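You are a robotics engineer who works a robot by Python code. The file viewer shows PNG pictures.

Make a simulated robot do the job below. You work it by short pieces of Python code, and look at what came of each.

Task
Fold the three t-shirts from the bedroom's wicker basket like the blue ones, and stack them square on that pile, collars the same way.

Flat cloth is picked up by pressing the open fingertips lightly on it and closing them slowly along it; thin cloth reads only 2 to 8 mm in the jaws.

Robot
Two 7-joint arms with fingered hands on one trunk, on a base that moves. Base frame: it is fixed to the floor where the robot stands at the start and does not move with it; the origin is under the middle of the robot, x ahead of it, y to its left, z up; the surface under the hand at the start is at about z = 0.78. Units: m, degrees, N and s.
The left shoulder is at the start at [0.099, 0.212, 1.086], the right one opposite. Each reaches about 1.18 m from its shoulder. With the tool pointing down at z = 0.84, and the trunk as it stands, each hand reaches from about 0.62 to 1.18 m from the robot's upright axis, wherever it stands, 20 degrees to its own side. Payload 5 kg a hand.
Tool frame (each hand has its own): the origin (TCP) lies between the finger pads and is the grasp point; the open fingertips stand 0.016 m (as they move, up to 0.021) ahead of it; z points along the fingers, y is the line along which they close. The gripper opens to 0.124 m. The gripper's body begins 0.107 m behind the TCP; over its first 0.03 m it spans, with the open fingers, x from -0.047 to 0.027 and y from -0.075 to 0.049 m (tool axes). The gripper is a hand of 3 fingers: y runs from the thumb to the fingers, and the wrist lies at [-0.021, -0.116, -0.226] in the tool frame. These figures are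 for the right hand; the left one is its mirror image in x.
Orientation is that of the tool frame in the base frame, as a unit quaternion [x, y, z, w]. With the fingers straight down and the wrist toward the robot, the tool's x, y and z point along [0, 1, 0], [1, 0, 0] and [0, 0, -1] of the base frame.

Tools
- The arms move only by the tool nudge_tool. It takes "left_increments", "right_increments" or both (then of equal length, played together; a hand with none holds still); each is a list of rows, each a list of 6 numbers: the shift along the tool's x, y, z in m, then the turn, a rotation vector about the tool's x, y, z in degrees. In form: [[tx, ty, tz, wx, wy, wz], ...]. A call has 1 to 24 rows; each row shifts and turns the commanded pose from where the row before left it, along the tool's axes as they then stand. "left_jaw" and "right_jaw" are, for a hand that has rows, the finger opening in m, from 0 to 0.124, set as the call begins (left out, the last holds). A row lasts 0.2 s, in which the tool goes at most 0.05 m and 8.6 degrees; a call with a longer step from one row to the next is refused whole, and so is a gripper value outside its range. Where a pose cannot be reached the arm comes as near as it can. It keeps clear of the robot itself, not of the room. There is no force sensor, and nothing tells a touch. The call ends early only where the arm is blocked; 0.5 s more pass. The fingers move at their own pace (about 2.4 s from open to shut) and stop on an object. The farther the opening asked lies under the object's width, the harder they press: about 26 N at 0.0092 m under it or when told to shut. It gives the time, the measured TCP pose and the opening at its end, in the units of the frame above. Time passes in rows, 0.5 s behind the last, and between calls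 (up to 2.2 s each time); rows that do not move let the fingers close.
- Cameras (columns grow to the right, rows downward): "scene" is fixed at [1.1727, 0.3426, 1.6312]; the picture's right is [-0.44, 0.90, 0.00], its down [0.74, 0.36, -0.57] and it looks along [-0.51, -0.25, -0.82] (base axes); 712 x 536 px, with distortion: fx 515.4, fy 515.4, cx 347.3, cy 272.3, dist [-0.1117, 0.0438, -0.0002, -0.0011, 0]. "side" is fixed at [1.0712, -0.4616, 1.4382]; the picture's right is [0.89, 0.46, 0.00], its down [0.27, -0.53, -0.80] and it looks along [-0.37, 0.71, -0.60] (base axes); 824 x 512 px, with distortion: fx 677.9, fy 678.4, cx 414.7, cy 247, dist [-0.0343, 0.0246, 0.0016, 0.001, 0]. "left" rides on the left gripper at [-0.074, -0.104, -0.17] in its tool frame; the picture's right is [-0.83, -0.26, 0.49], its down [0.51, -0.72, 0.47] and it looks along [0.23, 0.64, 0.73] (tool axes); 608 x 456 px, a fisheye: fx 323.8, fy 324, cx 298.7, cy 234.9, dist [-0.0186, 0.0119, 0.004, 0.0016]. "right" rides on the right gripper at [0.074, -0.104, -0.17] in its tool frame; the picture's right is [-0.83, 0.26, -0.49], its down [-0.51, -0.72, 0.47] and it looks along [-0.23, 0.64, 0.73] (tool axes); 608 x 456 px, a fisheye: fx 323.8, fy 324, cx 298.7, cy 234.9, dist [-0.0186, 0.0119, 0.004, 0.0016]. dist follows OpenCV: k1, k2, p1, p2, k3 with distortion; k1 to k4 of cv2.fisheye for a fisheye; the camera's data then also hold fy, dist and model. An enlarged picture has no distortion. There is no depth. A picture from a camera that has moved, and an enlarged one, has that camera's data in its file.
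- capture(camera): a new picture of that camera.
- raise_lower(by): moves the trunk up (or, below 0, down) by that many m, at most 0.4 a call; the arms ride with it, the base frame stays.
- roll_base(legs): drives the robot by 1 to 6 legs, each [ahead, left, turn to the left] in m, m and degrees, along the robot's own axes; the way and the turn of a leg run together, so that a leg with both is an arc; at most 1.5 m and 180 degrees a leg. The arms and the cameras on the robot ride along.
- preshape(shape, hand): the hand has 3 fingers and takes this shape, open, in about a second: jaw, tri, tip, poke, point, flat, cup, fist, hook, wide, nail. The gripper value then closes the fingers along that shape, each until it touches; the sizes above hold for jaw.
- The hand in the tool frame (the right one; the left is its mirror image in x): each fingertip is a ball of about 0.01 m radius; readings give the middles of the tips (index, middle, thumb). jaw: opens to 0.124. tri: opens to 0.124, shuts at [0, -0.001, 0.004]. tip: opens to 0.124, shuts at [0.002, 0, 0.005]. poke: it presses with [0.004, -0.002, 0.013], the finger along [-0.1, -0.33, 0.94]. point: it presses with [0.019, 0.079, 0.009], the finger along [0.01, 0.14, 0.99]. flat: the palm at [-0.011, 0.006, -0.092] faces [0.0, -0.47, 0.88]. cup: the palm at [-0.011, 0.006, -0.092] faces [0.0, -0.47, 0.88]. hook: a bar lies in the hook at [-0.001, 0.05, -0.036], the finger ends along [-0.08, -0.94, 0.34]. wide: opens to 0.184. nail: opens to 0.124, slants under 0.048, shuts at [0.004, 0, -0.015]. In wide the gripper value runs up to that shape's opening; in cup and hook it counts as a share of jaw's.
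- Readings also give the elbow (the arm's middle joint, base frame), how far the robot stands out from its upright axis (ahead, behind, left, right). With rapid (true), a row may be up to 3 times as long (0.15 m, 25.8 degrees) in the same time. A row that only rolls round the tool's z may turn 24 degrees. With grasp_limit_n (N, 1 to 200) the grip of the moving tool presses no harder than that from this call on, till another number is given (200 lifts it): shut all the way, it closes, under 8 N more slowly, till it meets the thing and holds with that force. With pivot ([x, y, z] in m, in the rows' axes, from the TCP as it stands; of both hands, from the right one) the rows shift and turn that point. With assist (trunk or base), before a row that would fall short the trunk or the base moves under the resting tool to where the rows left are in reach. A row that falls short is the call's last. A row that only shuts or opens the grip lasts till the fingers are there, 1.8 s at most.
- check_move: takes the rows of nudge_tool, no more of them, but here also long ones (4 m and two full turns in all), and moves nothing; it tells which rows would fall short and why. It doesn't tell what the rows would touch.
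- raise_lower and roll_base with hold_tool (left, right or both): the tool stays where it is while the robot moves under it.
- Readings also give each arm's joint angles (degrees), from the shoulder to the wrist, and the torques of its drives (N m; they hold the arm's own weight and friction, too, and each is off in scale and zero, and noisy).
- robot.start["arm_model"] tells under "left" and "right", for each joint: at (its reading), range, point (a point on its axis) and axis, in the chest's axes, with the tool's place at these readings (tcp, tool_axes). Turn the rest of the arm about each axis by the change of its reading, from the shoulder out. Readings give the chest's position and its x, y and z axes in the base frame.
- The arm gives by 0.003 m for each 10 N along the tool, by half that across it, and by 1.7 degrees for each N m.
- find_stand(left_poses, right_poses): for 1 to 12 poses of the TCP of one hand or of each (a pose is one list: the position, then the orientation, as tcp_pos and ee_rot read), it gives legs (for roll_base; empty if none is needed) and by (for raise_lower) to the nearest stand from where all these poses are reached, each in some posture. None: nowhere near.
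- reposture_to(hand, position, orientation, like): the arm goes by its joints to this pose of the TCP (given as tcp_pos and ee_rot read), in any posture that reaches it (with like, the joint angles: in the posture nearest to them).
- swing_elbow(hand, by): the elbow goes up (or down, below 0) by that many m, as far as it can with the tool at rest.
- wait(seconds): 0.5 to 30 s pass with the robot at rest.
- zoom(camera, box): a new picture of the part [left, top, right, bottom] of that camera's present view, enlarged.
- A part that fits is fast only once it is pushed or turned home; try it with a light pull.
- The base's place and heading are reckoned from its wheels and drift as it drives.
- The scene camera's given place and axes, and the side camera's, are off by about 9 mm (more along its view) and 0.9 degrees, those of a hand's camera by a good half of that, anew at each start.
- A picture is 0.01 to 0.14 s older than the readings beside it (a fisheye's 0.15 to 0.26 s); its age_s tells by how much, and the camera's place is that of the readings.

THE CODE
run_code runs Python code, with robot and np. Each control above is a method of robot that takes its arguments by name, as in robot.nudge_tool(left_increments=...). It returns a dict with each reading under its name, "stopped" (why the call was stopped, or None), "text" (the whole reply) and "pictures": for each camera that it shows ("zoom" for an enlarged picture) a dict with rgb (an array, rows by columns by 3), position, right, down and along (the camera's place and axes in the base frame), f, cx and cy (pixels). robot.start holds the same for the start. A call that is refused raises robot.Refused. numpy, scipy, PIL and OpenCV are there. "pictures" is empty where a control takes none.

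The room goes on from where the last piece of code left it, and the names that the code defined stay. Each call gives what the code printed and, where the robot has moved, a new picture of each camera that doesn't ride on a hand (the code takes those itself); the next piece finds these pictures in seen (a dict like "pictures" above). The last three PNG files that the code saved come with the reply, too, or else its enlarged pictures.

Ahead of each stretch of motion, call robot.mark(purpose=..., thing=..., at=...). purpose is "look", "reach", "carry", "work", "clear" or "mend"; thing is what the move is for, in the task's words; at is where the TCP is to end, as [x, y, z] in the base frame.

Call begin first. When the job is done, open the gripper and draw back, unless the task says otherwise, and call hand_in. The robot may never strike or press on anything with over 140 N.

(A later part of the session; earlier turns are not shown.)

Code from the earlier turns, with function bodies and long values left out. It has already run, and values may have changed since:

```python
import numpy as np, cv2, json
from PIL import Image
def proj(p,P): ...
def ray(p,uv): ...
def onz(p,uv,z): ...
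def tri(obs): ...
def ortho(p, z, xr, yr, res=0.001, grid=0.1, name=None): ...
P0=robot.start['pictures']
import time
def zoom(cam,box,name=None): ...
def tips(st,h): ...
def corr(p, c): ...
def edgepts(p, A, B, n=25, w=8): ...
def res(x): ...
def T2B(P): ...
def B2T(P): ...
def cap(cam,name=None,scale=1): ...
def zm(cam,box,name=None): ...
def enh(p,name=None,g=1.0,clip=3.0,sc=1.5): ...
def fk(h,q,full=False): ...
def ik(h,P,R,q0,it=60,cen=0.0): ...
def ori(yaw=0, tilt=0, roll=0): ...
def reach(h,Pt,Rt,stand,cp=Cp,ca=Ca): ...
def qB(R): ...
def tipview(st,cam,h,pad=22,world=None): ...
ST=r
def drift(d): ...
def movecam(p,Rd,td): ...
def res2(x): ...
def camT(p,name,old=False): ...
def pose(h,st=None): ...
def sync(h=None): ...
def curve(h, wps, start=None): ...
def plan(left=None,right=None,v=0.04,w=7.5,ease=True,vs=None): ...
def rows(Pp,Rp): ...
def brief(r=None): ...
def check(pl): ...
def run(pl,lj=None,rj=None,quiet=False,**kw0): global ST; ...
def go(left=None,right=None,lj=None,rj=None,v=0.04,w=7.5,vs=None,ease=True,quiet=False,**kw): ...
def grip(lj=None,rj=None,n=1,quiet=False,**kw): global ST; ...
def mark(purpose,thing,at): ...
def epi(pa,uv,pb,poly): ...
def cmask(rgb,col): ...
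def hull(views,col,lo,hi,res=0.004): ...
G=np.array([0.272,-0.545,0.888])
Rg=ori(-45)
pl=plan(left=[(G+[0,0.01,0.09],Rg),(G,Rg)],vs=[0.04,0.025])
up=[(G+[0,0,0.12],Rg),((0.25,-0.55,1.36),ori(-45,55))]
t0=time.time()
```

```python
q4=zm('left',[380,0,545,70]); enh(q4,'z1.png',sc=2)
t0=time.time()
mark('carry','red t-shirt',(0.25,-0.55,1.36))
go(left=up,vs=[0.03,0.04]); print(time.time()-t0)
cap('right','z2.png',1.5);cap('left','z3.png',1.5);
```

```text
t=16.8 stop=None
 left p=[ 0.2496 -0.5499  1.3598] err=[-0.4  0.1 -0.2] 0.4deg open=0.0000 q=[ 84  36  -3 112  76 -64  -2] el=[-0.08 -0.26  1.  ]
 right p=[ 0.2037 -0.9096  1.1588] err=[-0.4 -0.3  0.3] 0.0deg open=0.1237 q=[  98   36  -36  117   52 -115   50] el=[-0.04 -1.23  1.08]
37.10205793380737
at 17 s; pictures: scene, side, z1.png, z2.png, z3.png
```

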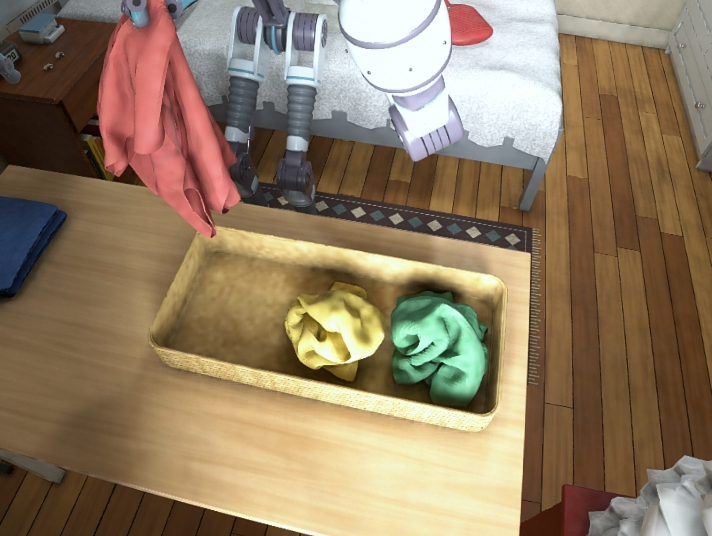

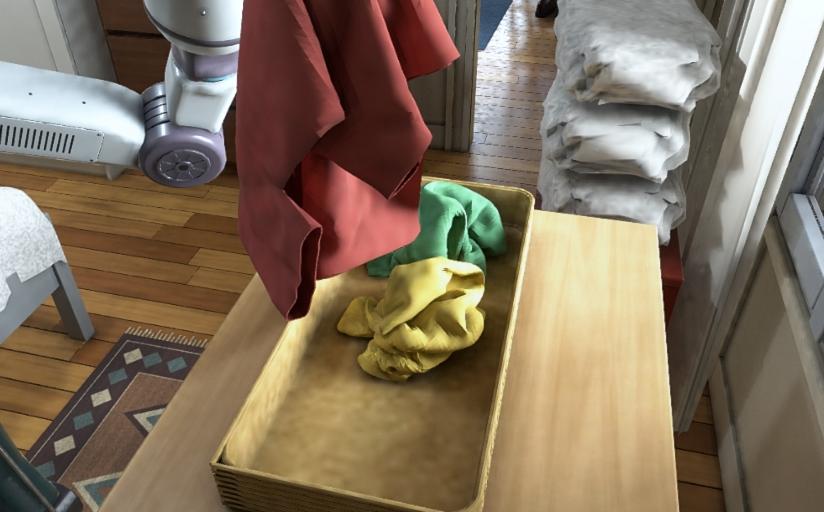

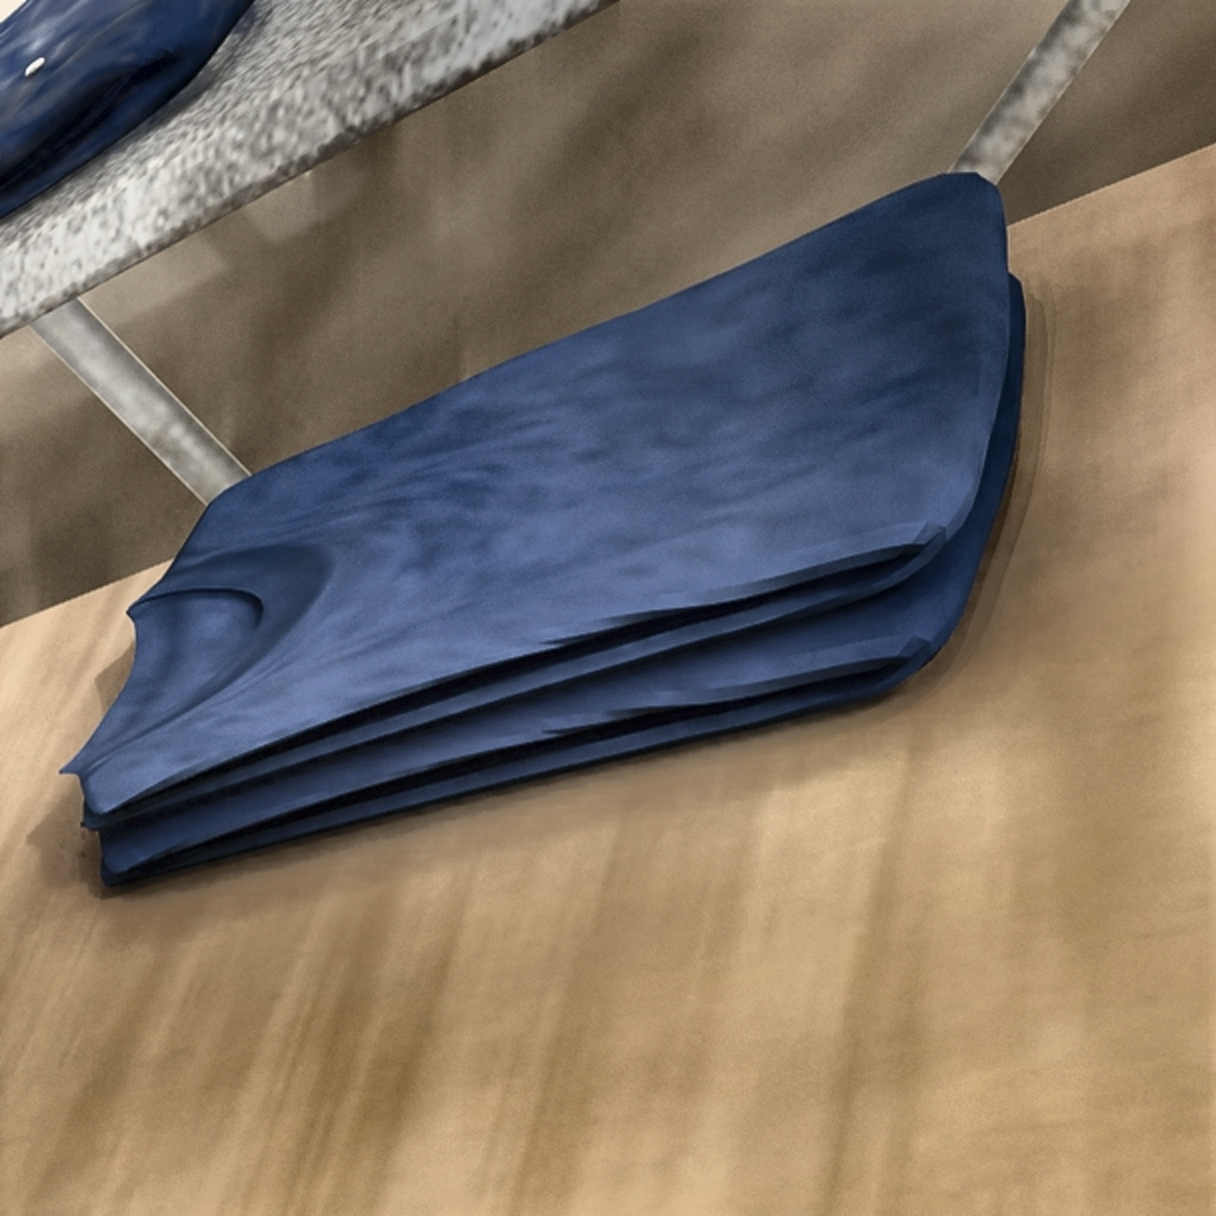

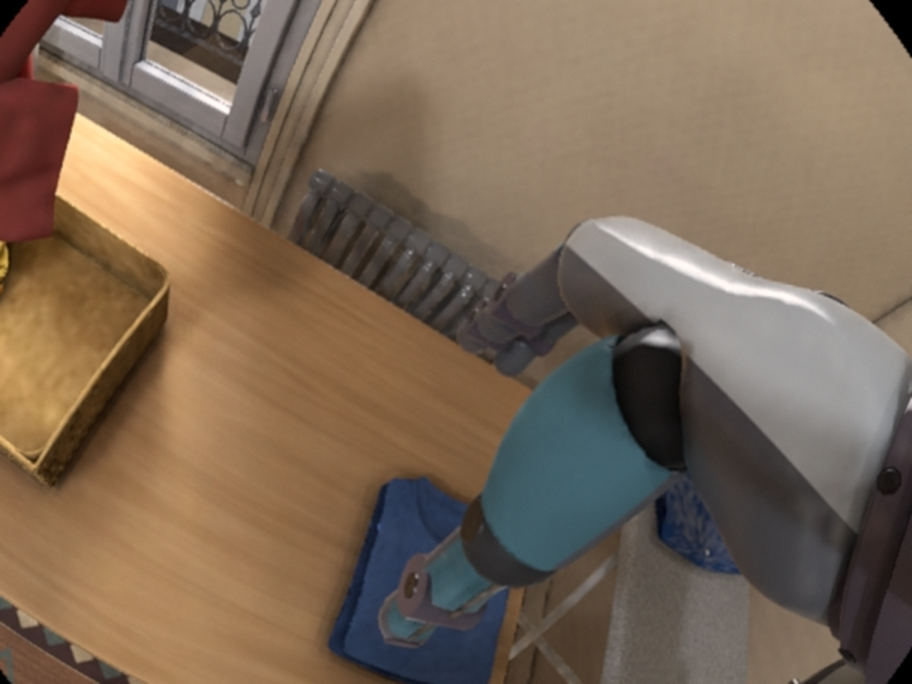

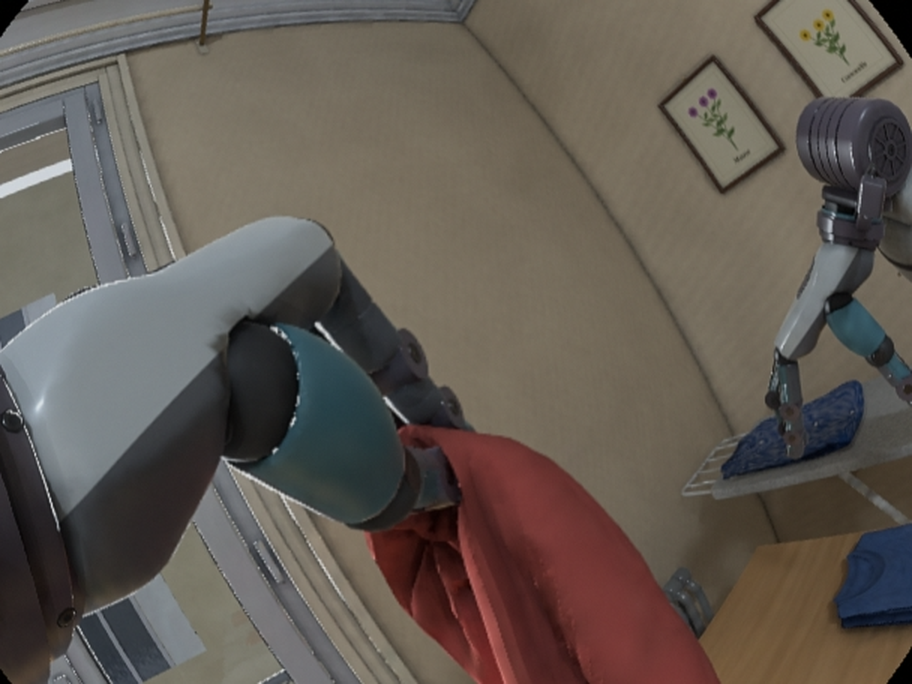

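```python
h1=zm('scene',[80,0,260,135]); h2=zm('scene',[90,115,260,245]); 
Image.fromarray(np.vstack([enh(h1,sc=1.4),enh(h2,sc=1.4)])).save('z1.png')
h3=zm('side',[220,0,480,170]); h4=zm('side',[220,160,480,330]); 
Image.fromarray(np.vstack([enh(h3,sc=1.4),enh(h4,sc=1.4)])).save('z2.png')
h5=zm('right',[0,0,120,170]); enh(h5,'z3.png');
```

```text
at 17 s; pictures: z1.png, z2.png, z3.png
```

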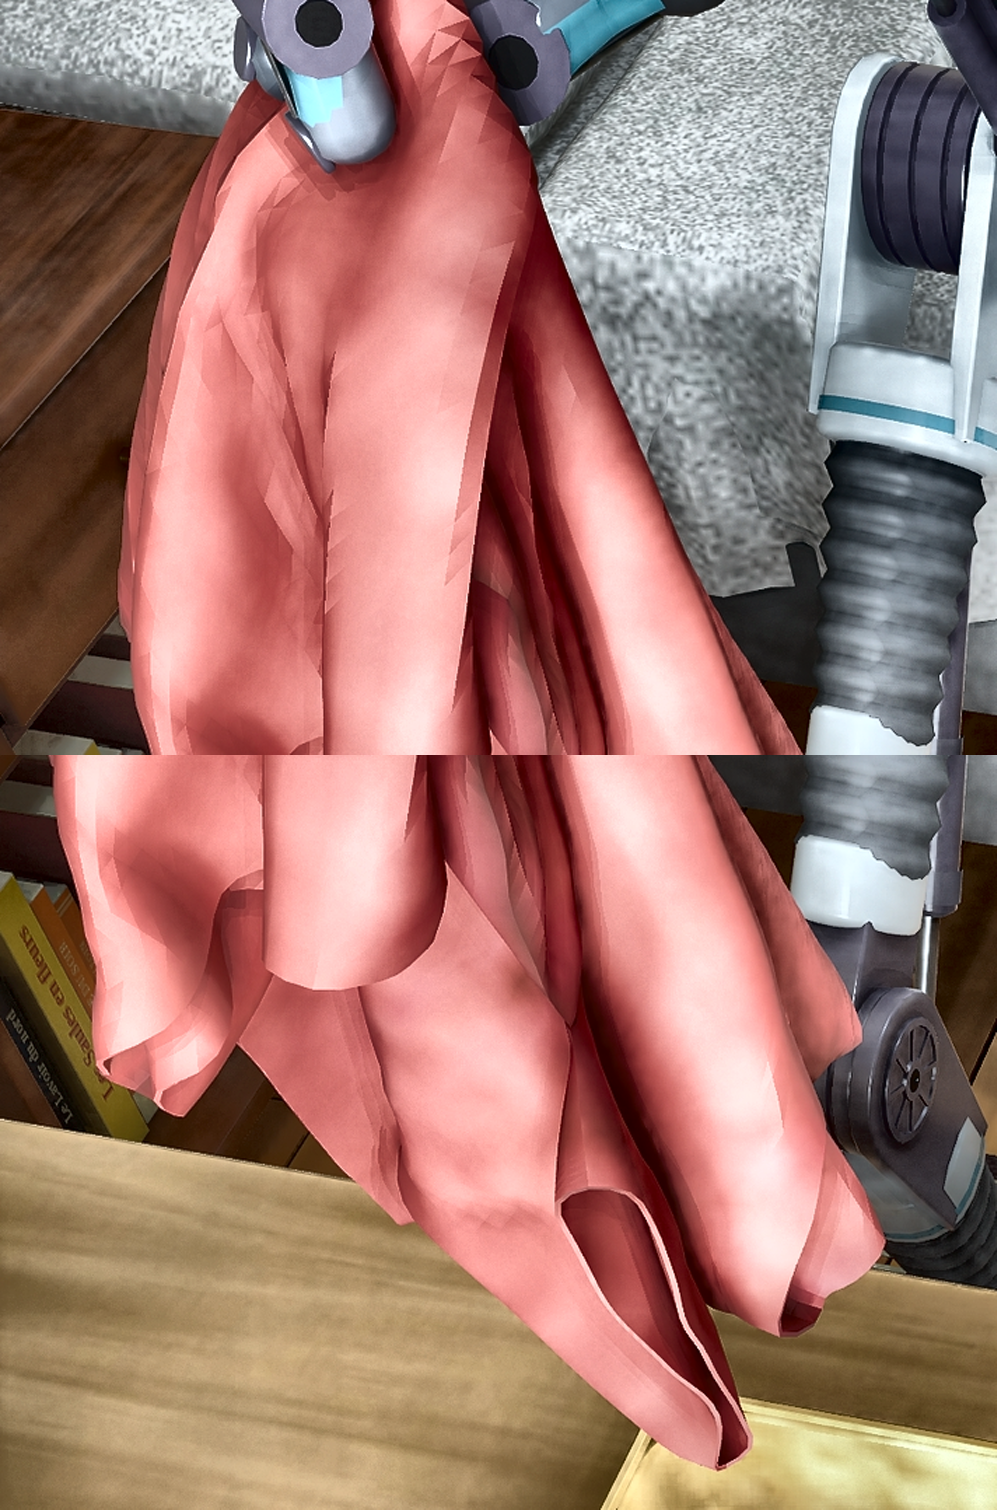

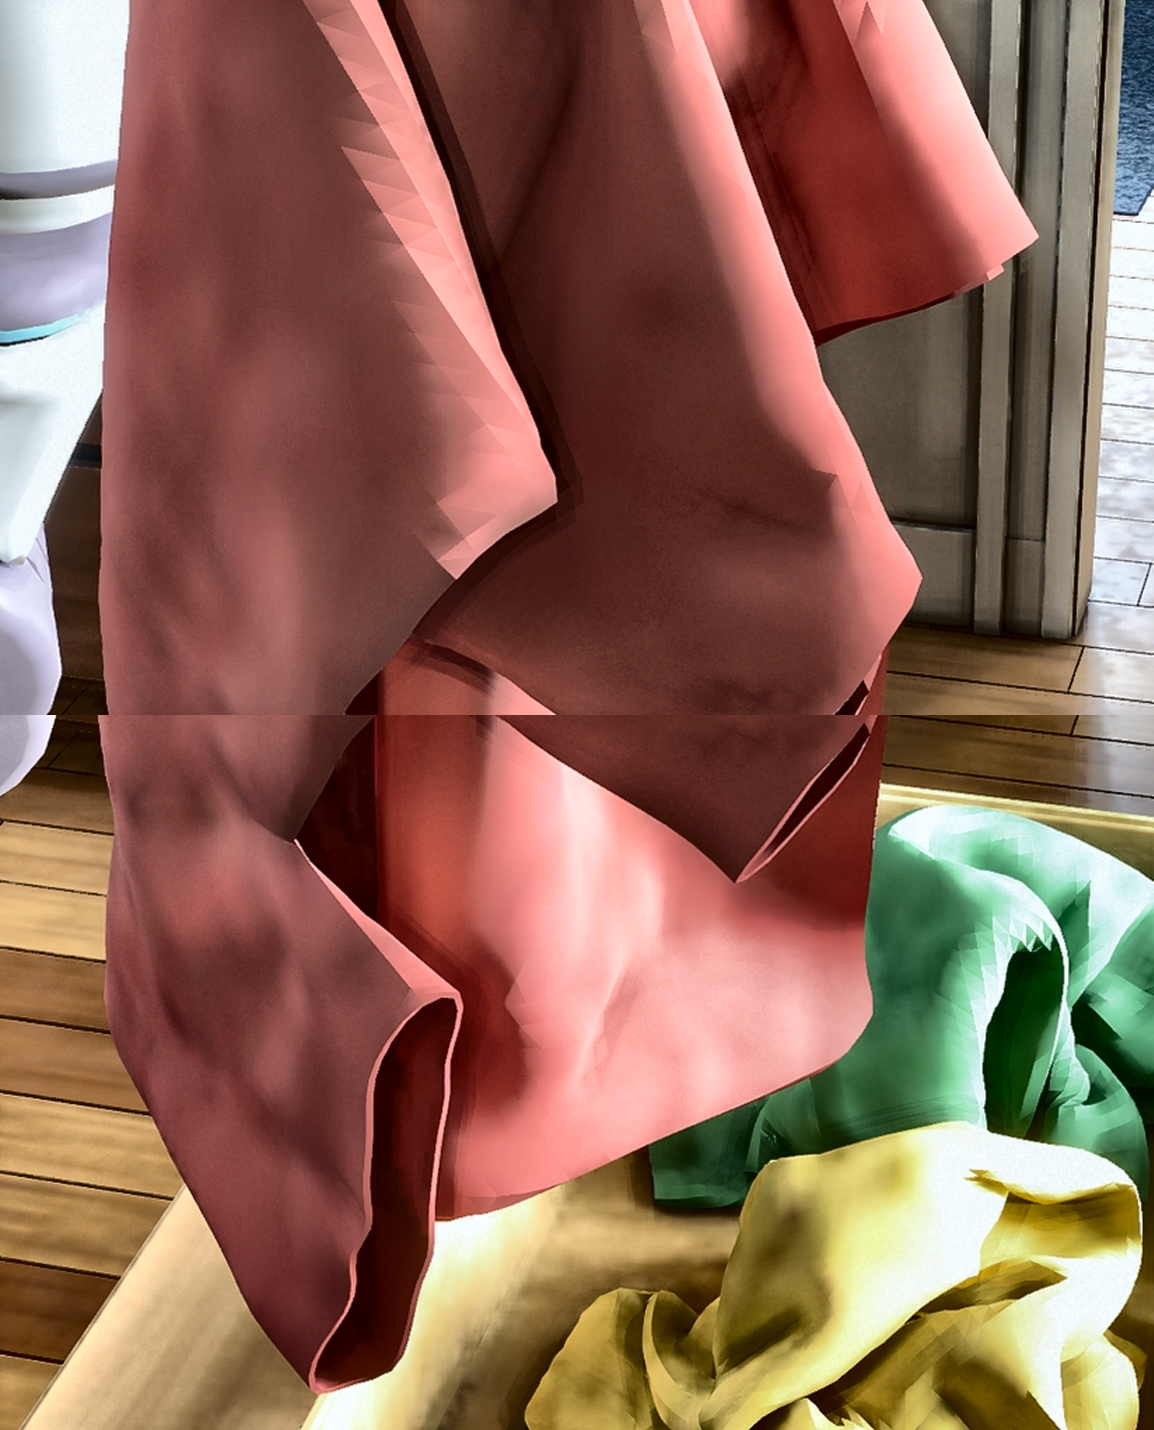

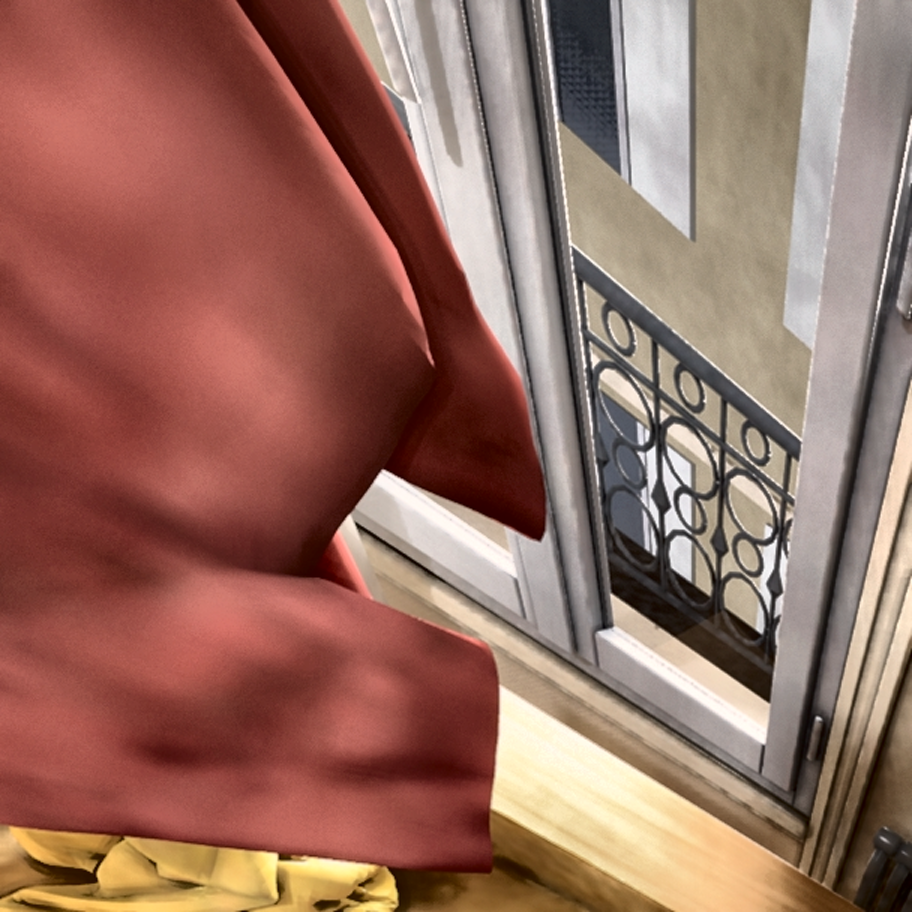

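```python
def A(u,v,off=0,sc=1.4): return (u/sc,(v-off)/sc)
pts={'hemA':[(h2,A(183,1113,755)),(h4,A(738,880,715)),(h5,(543/1.5,540/1.5))],
'S1 top tip':[(h2,A(720,1468,755)),(h4,A(318,1392,715)),(h5,(490/1.5,870/1.5))],
'S1 under tip':[(h2,A(575,1195,755)),(h4,A(455,997,715)),(h5,(492/1.5,648/1.5))],
'S1 armpit':[(h2,A(385,1135,755)),(h4,A(295,840,715)),(h5,(315/1.5,577/1.5))],
'hemB?':[(h2,A(785,1335,755)),(h4,A(860,1040,715))],
'hem mid':[(h2,A(330,988,755)),(h3,A(1037,237))]}
for k,o in pts.items(): print(k,*[np.round(x,3) for x in tri(o)])
h6=zm('left',[220,270,520,456]); enh(h6,'z1.png')
for h in('left','right'):
    p=cap(h); print(h,p['position'].round(3),p['along'].round(2),p['right'].round(2),p['down'].round(2))
```

```text
hemA [ 0.32  -0.613  1.179] [0.004 0.002 0.005]
S1 top tip [ 0.244 -0.577  0.998] [0.027 0.037 0.032]
S1 under tip [ 0.276 -0.582  1.124] [0.028 0.023 0.035]
S1 armpit [ 0.256 -0.596  1.153] [0.029 0.028 0.008]
hemB? [ 0.299 -0.506  1.081] [0.019 0.019]
hem mid [ 0.351 -0.531  1.257] [0.001 0.001]
left [ 0.053 -0.46   1.372] [ 0.85 -0.52  0.1 ] [-0.42 -0.76 -0.49] [ 0.33  0.38 -0.86]
right [ 0.103 -0.833  1.33 ] [ 0.64 -0.24 -0.73] [ 0.25 -0.83  0.5 ] [-0.73 -0.5  -0.47]
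at 17 s; pictures: z1.png
```

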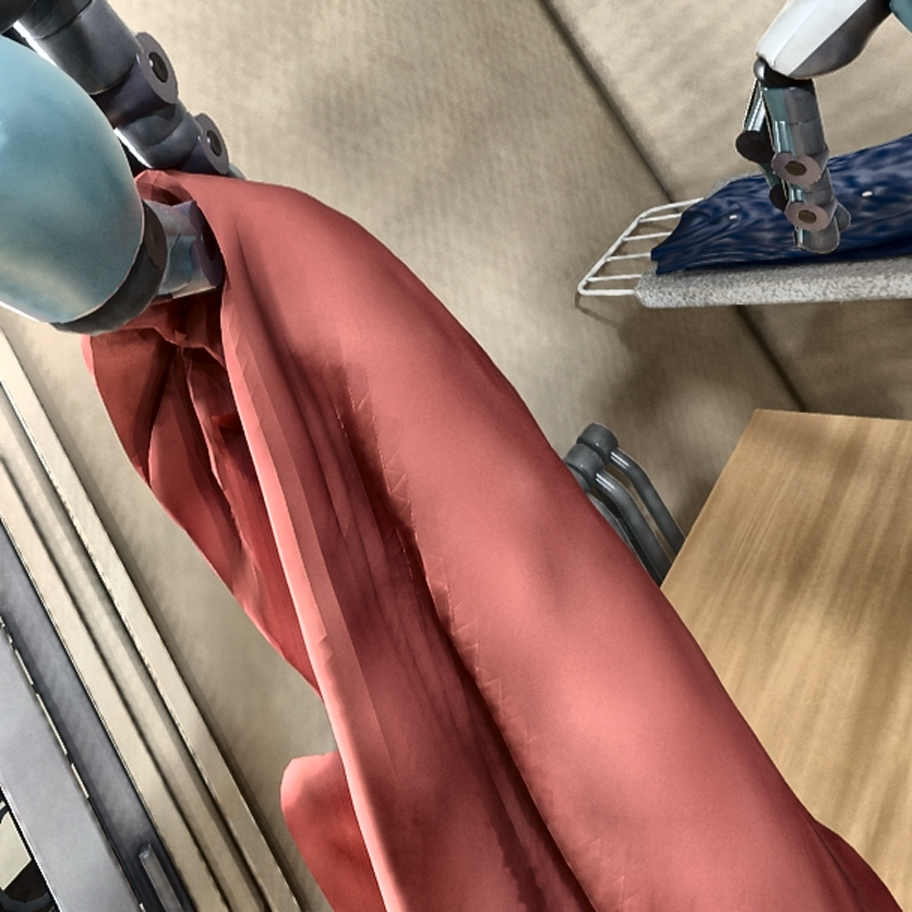

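```python
pts={'S1 top tip':[(h4,A(318,1392,715)),(h5,(490/1.5,870/1.5))],
'S1 under tip':[(h4,A(455,997,715)),(h5,(492/1.5,648/1.5))],
'S1 armpit':[(h4,A(295,840,715)),(h5,(315/1.5,577/1.5))],
'fold':[(h3,A(555,500)),(h5,(433/1.5,365/1.5))]}
for k,o in pts.items():
    X,e=tri(o); print(k,X.round(3),e,'scene px',(proj(h2,X)*1.4+[0,755]).round())
def epidraw(pa,uvs,pb,sc=1.4,rng=(0.2,1.2),im=None):
    im=enh(pb,sc=sc) if im is None else im; cols=[(0,255,0),(0,255,255),(255,255,0),(0,0,255),(255,0,255),(255,255,255)]
    for i,uv in enumerate(uvs):
        d=ray(pa,uv)[0]; Pn=pa['position']+np.linspace(*rng,200)[:,None]*d; q=proj(pb,Pn)*sc
        ok=(q[:,0]>-2000); cv2.polylines(im,[q[ok].astype(np.int32)],False,cols[i%6],1)
    return im
hs=zm('side',[180,0,520,340])
Image.fromarray(epidraw(h2,[A(720,1468,755),A(575,1195,755),A(785,1335,755),A(883,1250,755),A(860,1040,755),A(570,1025,755)],hs,sc=2)).save('z1.png')
```

```text
S1 top tip [ 0.239 -0.639  1.067] [0.0001, 0.0001] scene px [[ 374. 1186.]]
S1 under tip [ 0.274 -0.635  1.162] [0.001, 0.001] scene px [[ 193. 1009.]]
S1 armpit [ 0.241 -0.62   1.179] [0.0007, 0.0007] scene px [[293. 866.]]
fold [ 0.292 -0.621  1.236] [0.0062, 0.0062] scene px [[ 86. 808.]]
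at 17 s; pictures: z1.png
```

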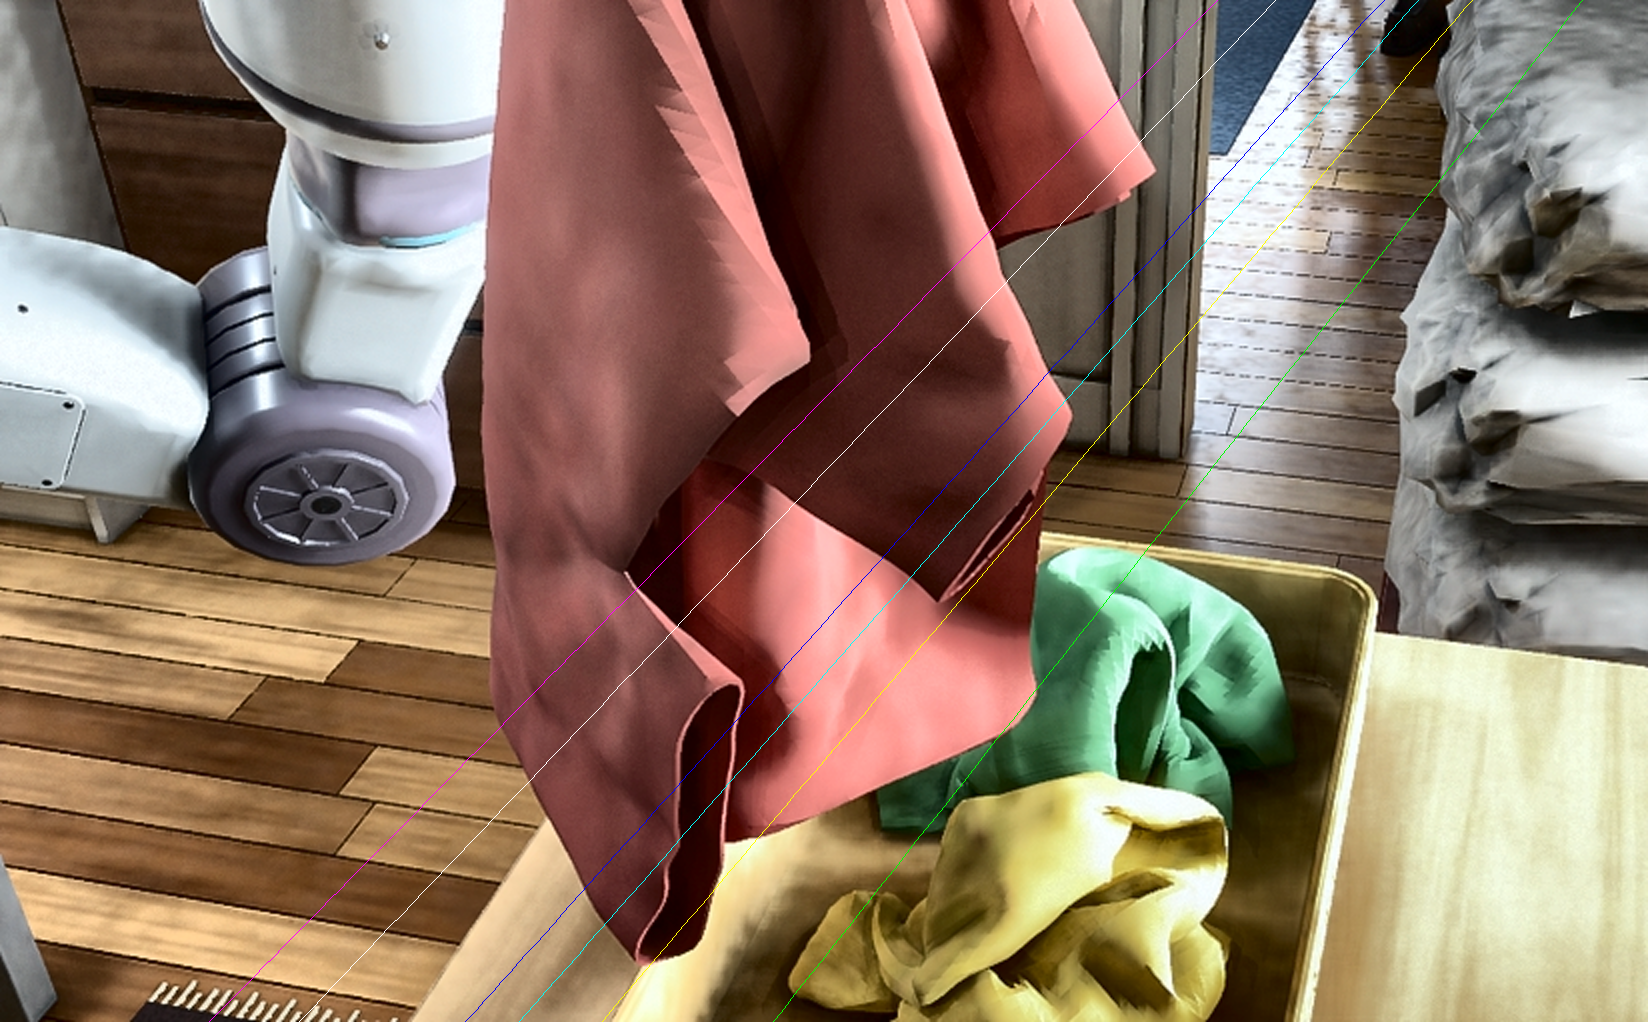

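```python
CAMT={'right':(np.array([0.074,-0.104,-0.17]),np.array([[-0.83,0.26,-0.49],[-0.51,-0.72,0.47],[-0.23,0.64,0.73]])),'left':(np.array([-0.074,-0.104,-0.17]),np.array([[-0.83,-0.26,0.49],[0.51,-0.72,0.47],[0.23,0.64,0.73]]))}
def vcam(h,P,R):
    q=dict(P0[h]); q['position']=np.array(P)+R.apply(CAMT[h][0]); q['right'],q['down'],q['along']=R.apply(CAMT[h][1]); return q
Pv,Rv=np.array([0.10,-0.75,1.08]),ori(0,0,80)
print(proj(vcam('right',Pv,Rv),[(0.19,-0.56,1.03),(0.19,-0.56,1.10),(0.32,-0.613,1.18),(0.24,-0.64,1.07)]))
pl=plan(right=[(Pv,Rv)]); c=check(pl)
if 'every row' in c['text']:
    mark('reach','hem corner of the red t-shirt',Pv)
    run(pl,rj=0.05)
    v=cap('right','z1.png',1.5)
```

```text
[[257.10434271 295.34573416]
 [213.20594174 265.32536822]
 [225.25734169 141.64184603]
 [281.43118205 225.39651421]]
check: every row is in reach
right fingertips at the last pose, as now bent (base frame): [[0.762, -0.268, 1.088], [0.764, -0.271, 1.063], [0.624, -0.305, 1.08]]
t=20.4 stop=None
 left p=[ 0.2496 -0.55    1.3599] err=[-0.4  0.  -0.1] 0.1deg open=0.0000 q=[ 83  36  -3 112  76 -64  -2] el=[-0.09 -0.26  1.  ]
 right p=[ 0.1003 -0.7507  1.0796] err=[ 0.3 -0.7 -0.4] 0.2deg open=0.0506 q=[ 47  35 -18 135  57 -48  80] el=[-0.27 -1.22  0.83]
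at 20 s; pictures: scene, side, z1.png
```

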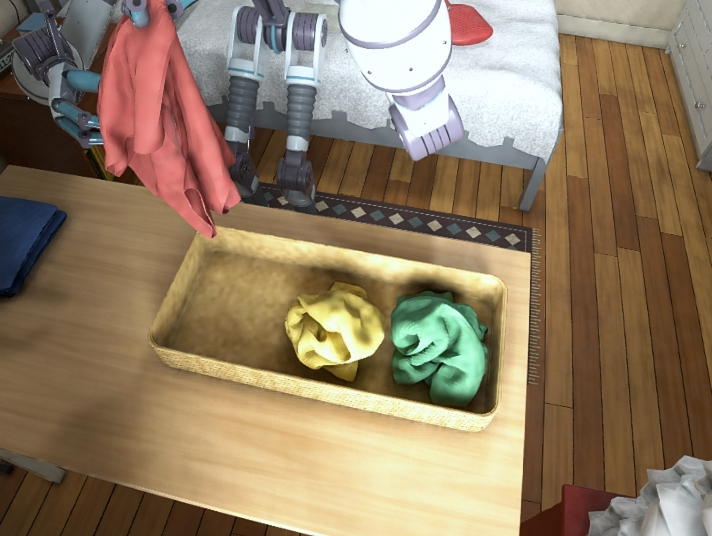

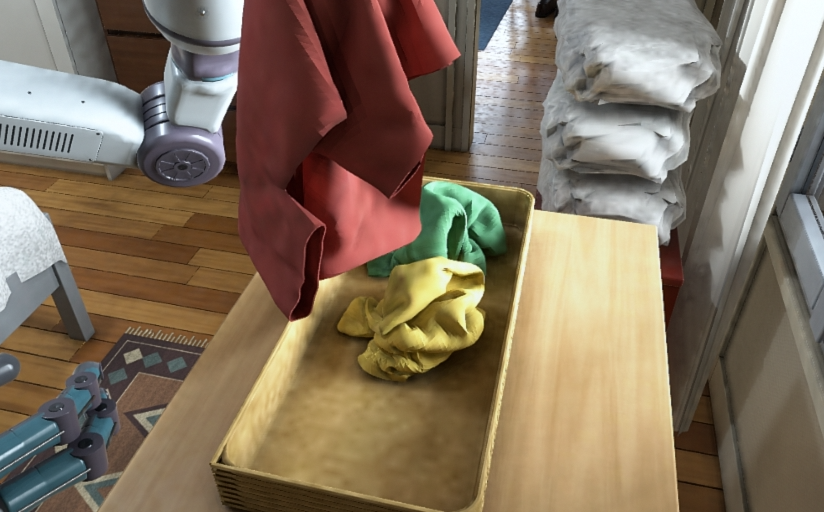

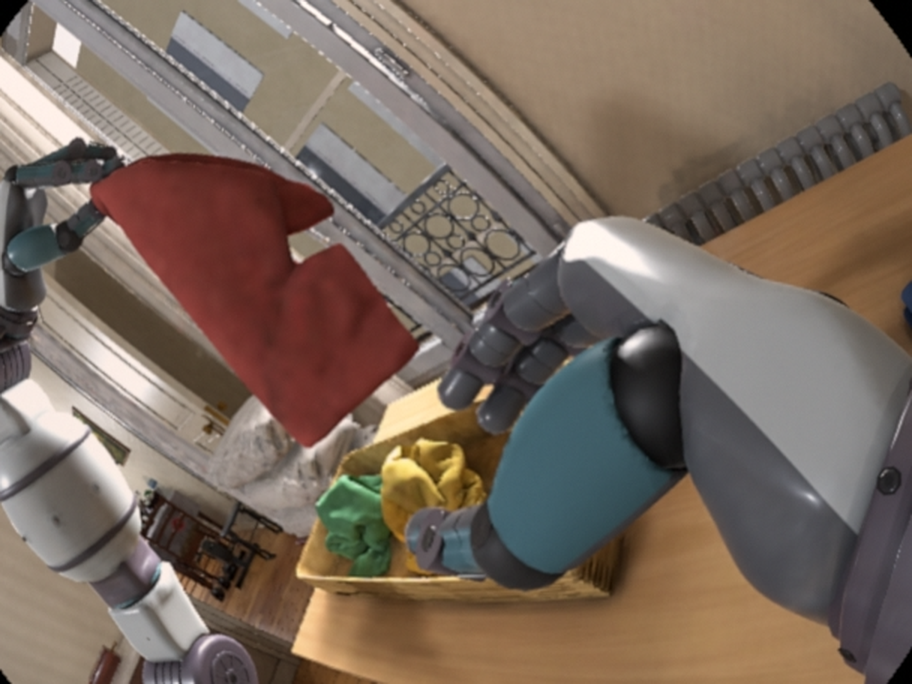

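```python
g1=zm('right',[130,150,290,310]); enh(g1,'z1.png',sc=2)
g2=zm('scene',[160,110,260,245]); enh(g2,'z2.png',sc=2)
g3=zm('left',[330,350,500,456]); enh(g3,'z3.png',sc=1.5);
```

```text
at 20 s; pictures: z1.png, z2.png, z3.png
```

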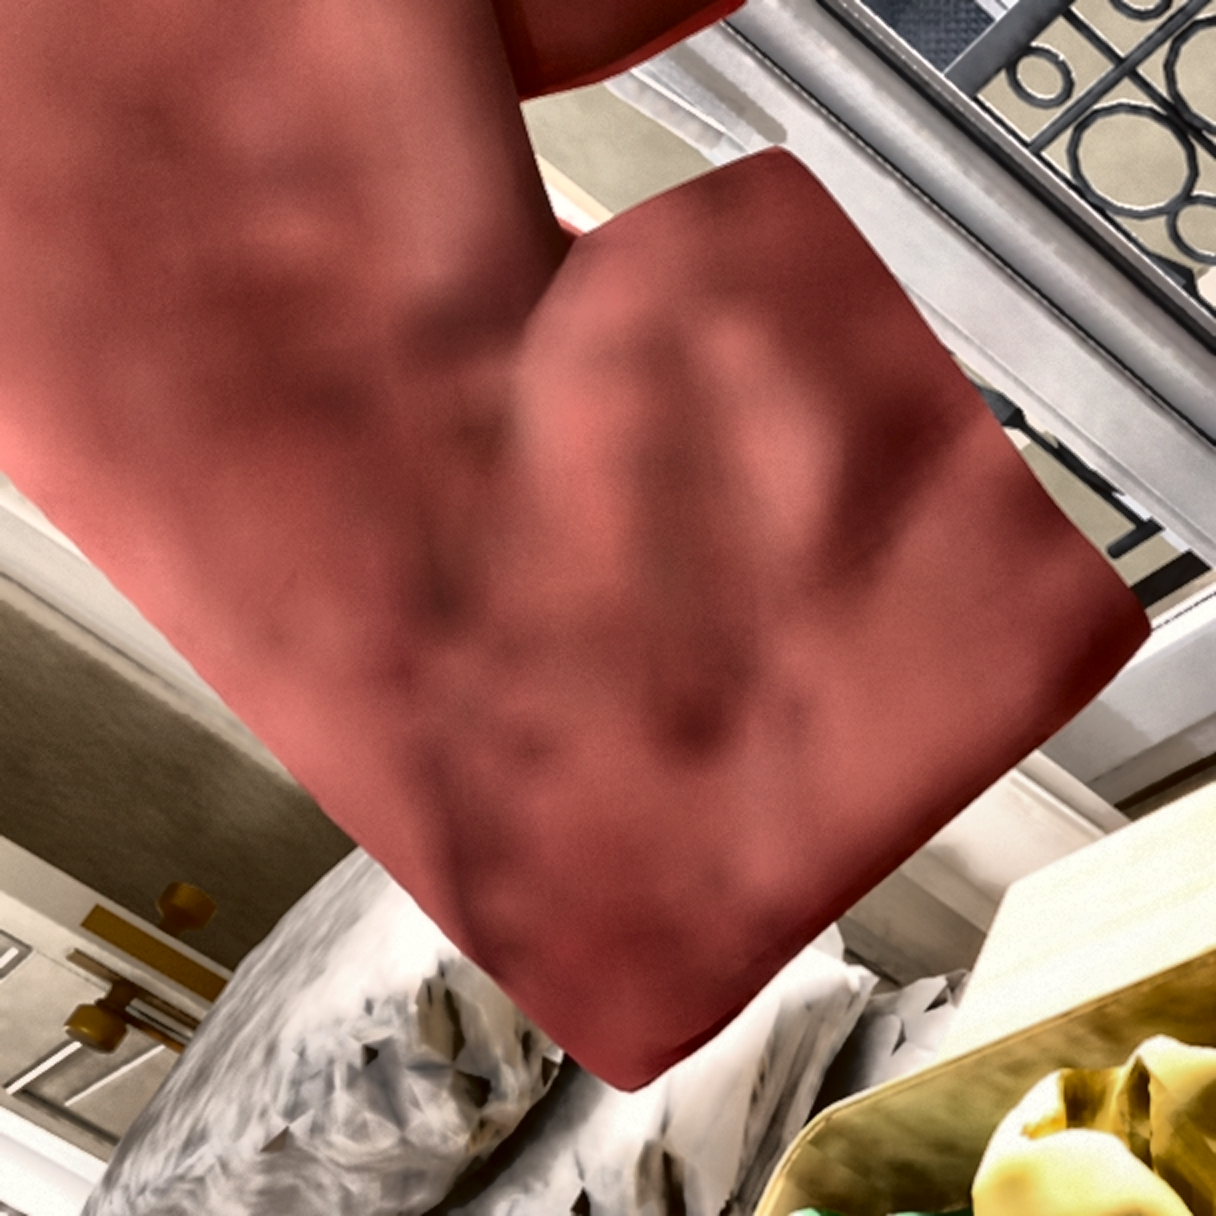

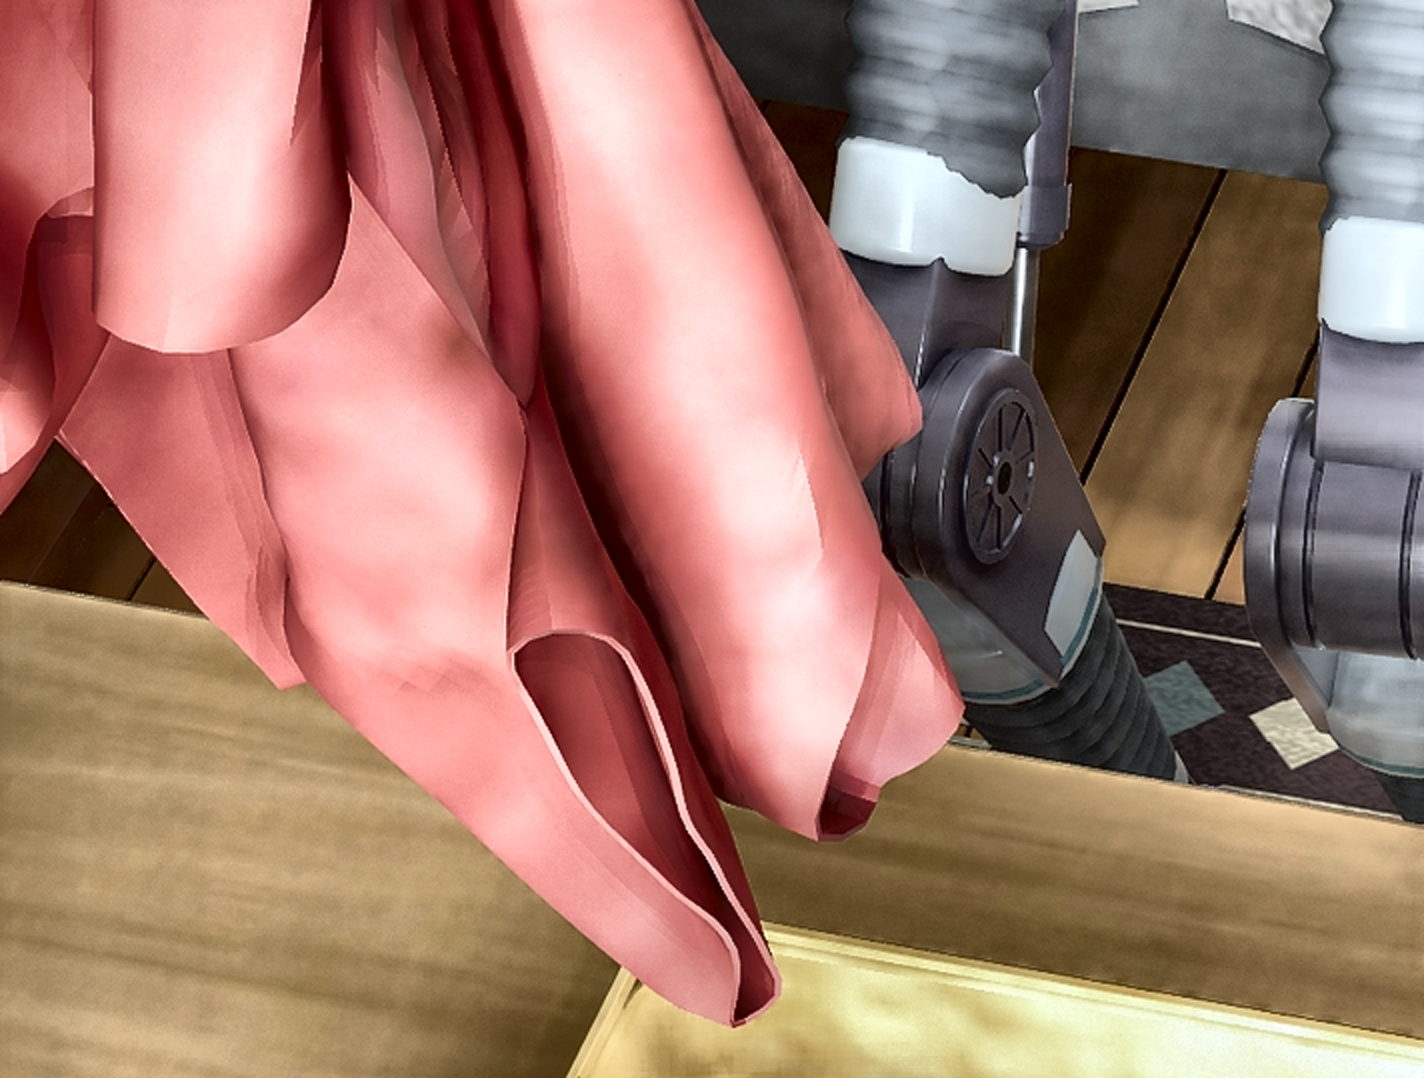

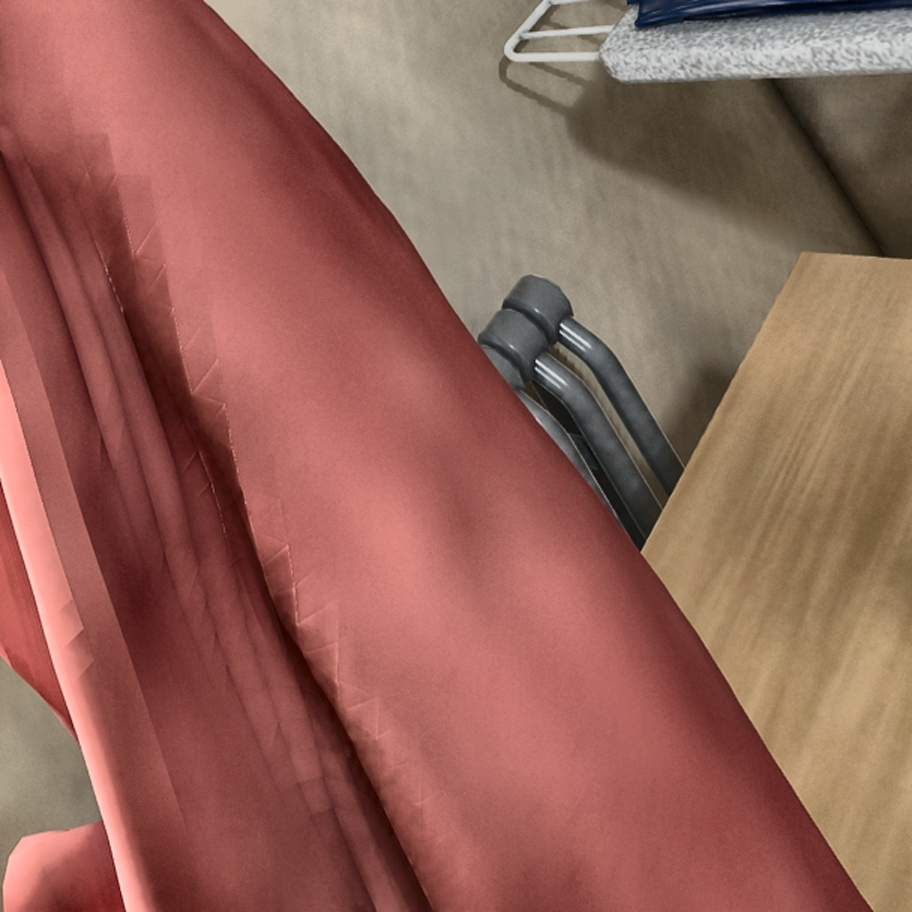

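```python
for nm,uv in (('neck pt',(828,838)),('inner edge end',(962,712)),('third',(920,420)),('scoop',(885,560)),('S2 tip',(738,1022)),('S2 armpit',(525,405))):
    u=np.array(uv)/2; print(nm,[ (onz(g2,u,z)[0].round(3).tolist(), round(float(np.linalg.norm(onz(g2,u,z)[0]-[0.25,-0.55,1.36])),3)) for z in (1.0,1.05,1.1,1.15)])
print(tri([(g1,(630/2,1090/2)),(g2,(828/2,838/2))]),tri([(g1,(630/2,1090/2)),(g2,(962/2,712/2))]),tri([(g1,(630/2,1090/2)),(g2,(920/2,420/2))]),tri([(g1,(630/2,1090/2)),(hs,(492/2,700/2))]))
g4=zm('right',[50,80,300,330])
Image.fromarray(epidraw(g2,np.array([(828,838),(962,712),(920,420),(885,560),(738,1022)])/2,g4,sc=2)).save('z1.png')
```

```text
neck pt [([0.213, -0.546, 1.0], 0.362), ([0.252, -0.521, 1.05], 0.311), ([0.291, -0.496, 1.1], 0.269), ([0.329, -0.471, 1.15], 0.238)]
inner edge end [([0.174, -0.531, 1.0], 0.368), ([0.216, -0.507, 1.05], 0.315), ([0.258, -0.483, 1.1], 0.269), ([0.3, -0.459, 1.15], 0.234)]
third [([0.093, -0.569, 1.0], 0.393), ([0.141, -0.542, 1.05], 0.329), ([0.19, -0.515, 1.1], 0.269), ([0.238, -0.489, 1.15], 0.219)]
scoop [([0.136, -0.562, 1.0], 0.378), ([0.18, -0.535, 1.05], 0.318), ([0.225, -0.509, 1.1], 0.264), ([0.27, -0.483, 1.15], 0.221)]
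S2 tip [([0.262, -0.546, 1.0], 0.36), ([0.297, -0.521, 1.05], 0.315), ([0.332, -0.496, 1.1], 0.278), ([0.367, -0.472, 1.15], 0.253)]
S2 armpit [([0.108, -0.657, 1.0], 0.402), ([0.155, -0.623, 1.05], 0.332), ([0.202, -0.589, 1.1], 0.267), ([0.249, -0.555, 1.15], 0.21)]
(array([ 0.21140906, -0.50919012,  1.05266172]), [0.0387, 0.0387]) (array([ 0.19837313, -0.49775023,  1.05767994]), [0.0211, 0.0211]) (array([ 0.16585378, -0.52733193,  1.07704836]), [0.0013, 0.0013]) (array([ 0.1556911 , -0.55116183,  1.08199423]), [0.0027, 0.0027])
at 20 s; pictures: z1.png
```

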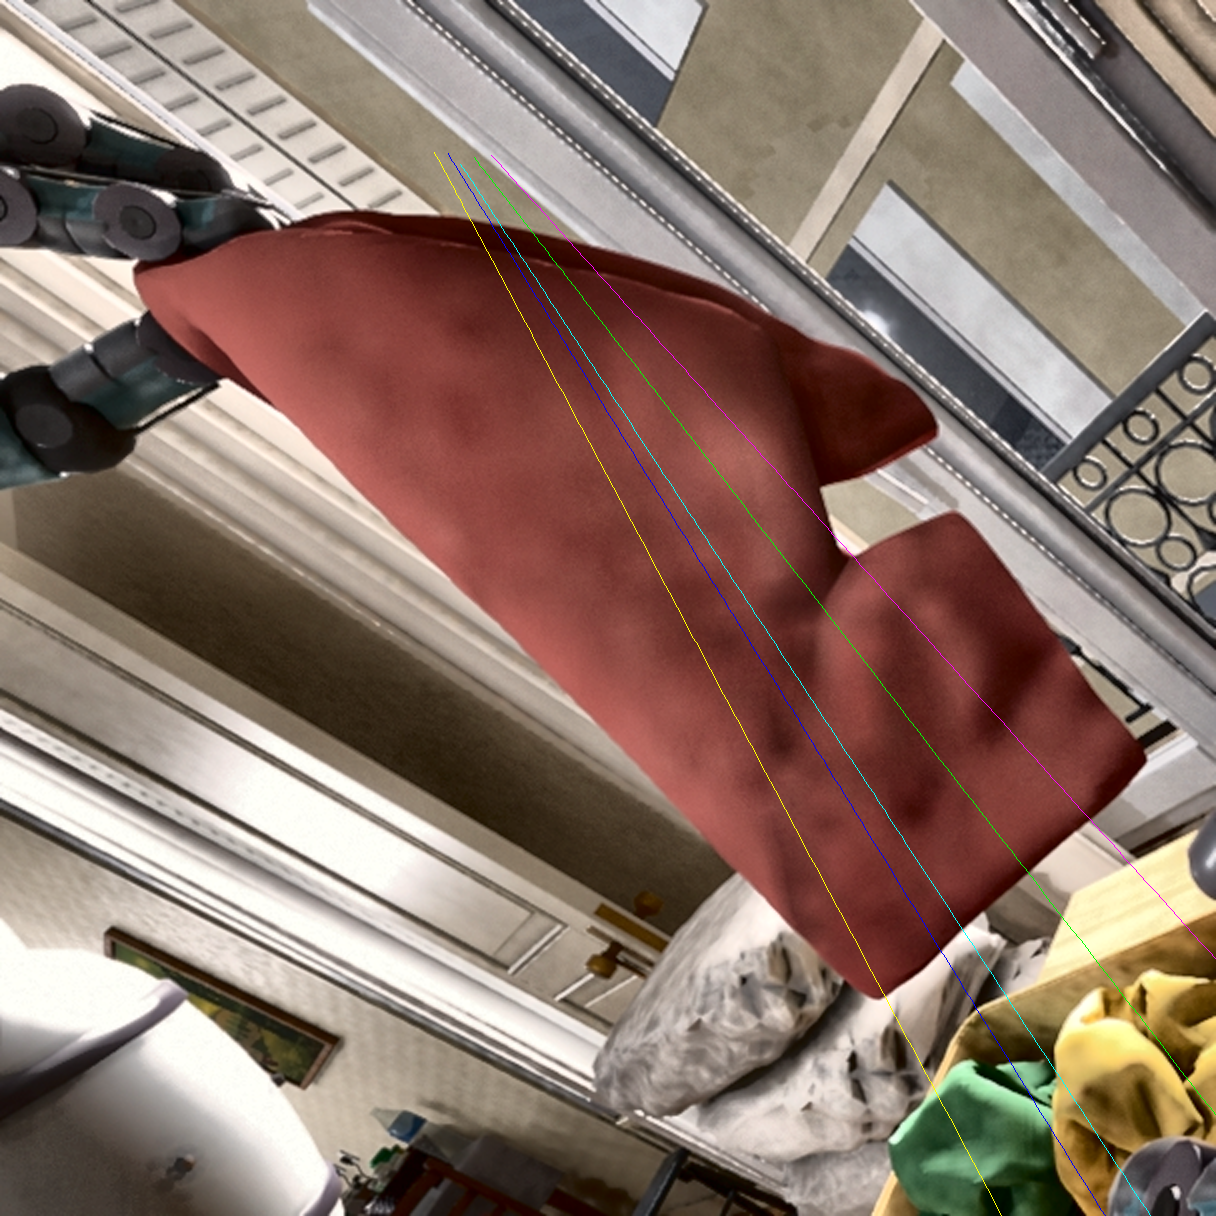

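```python
g5=zm('scene',[130,70,230,170]); enh(g5,'z1.png',sc=2,clip=5)
g6=zm('side',[270,100,400,210]); enh(g6,'z2.png',sc=1.6,clip=5)
g7=zm('left',[230,320,350,440]); enh(g7,'z3.png',sc=1.6,clip=5);
```

```text
at 20 s; pictures: z1.png, z2.png, z3.png
```

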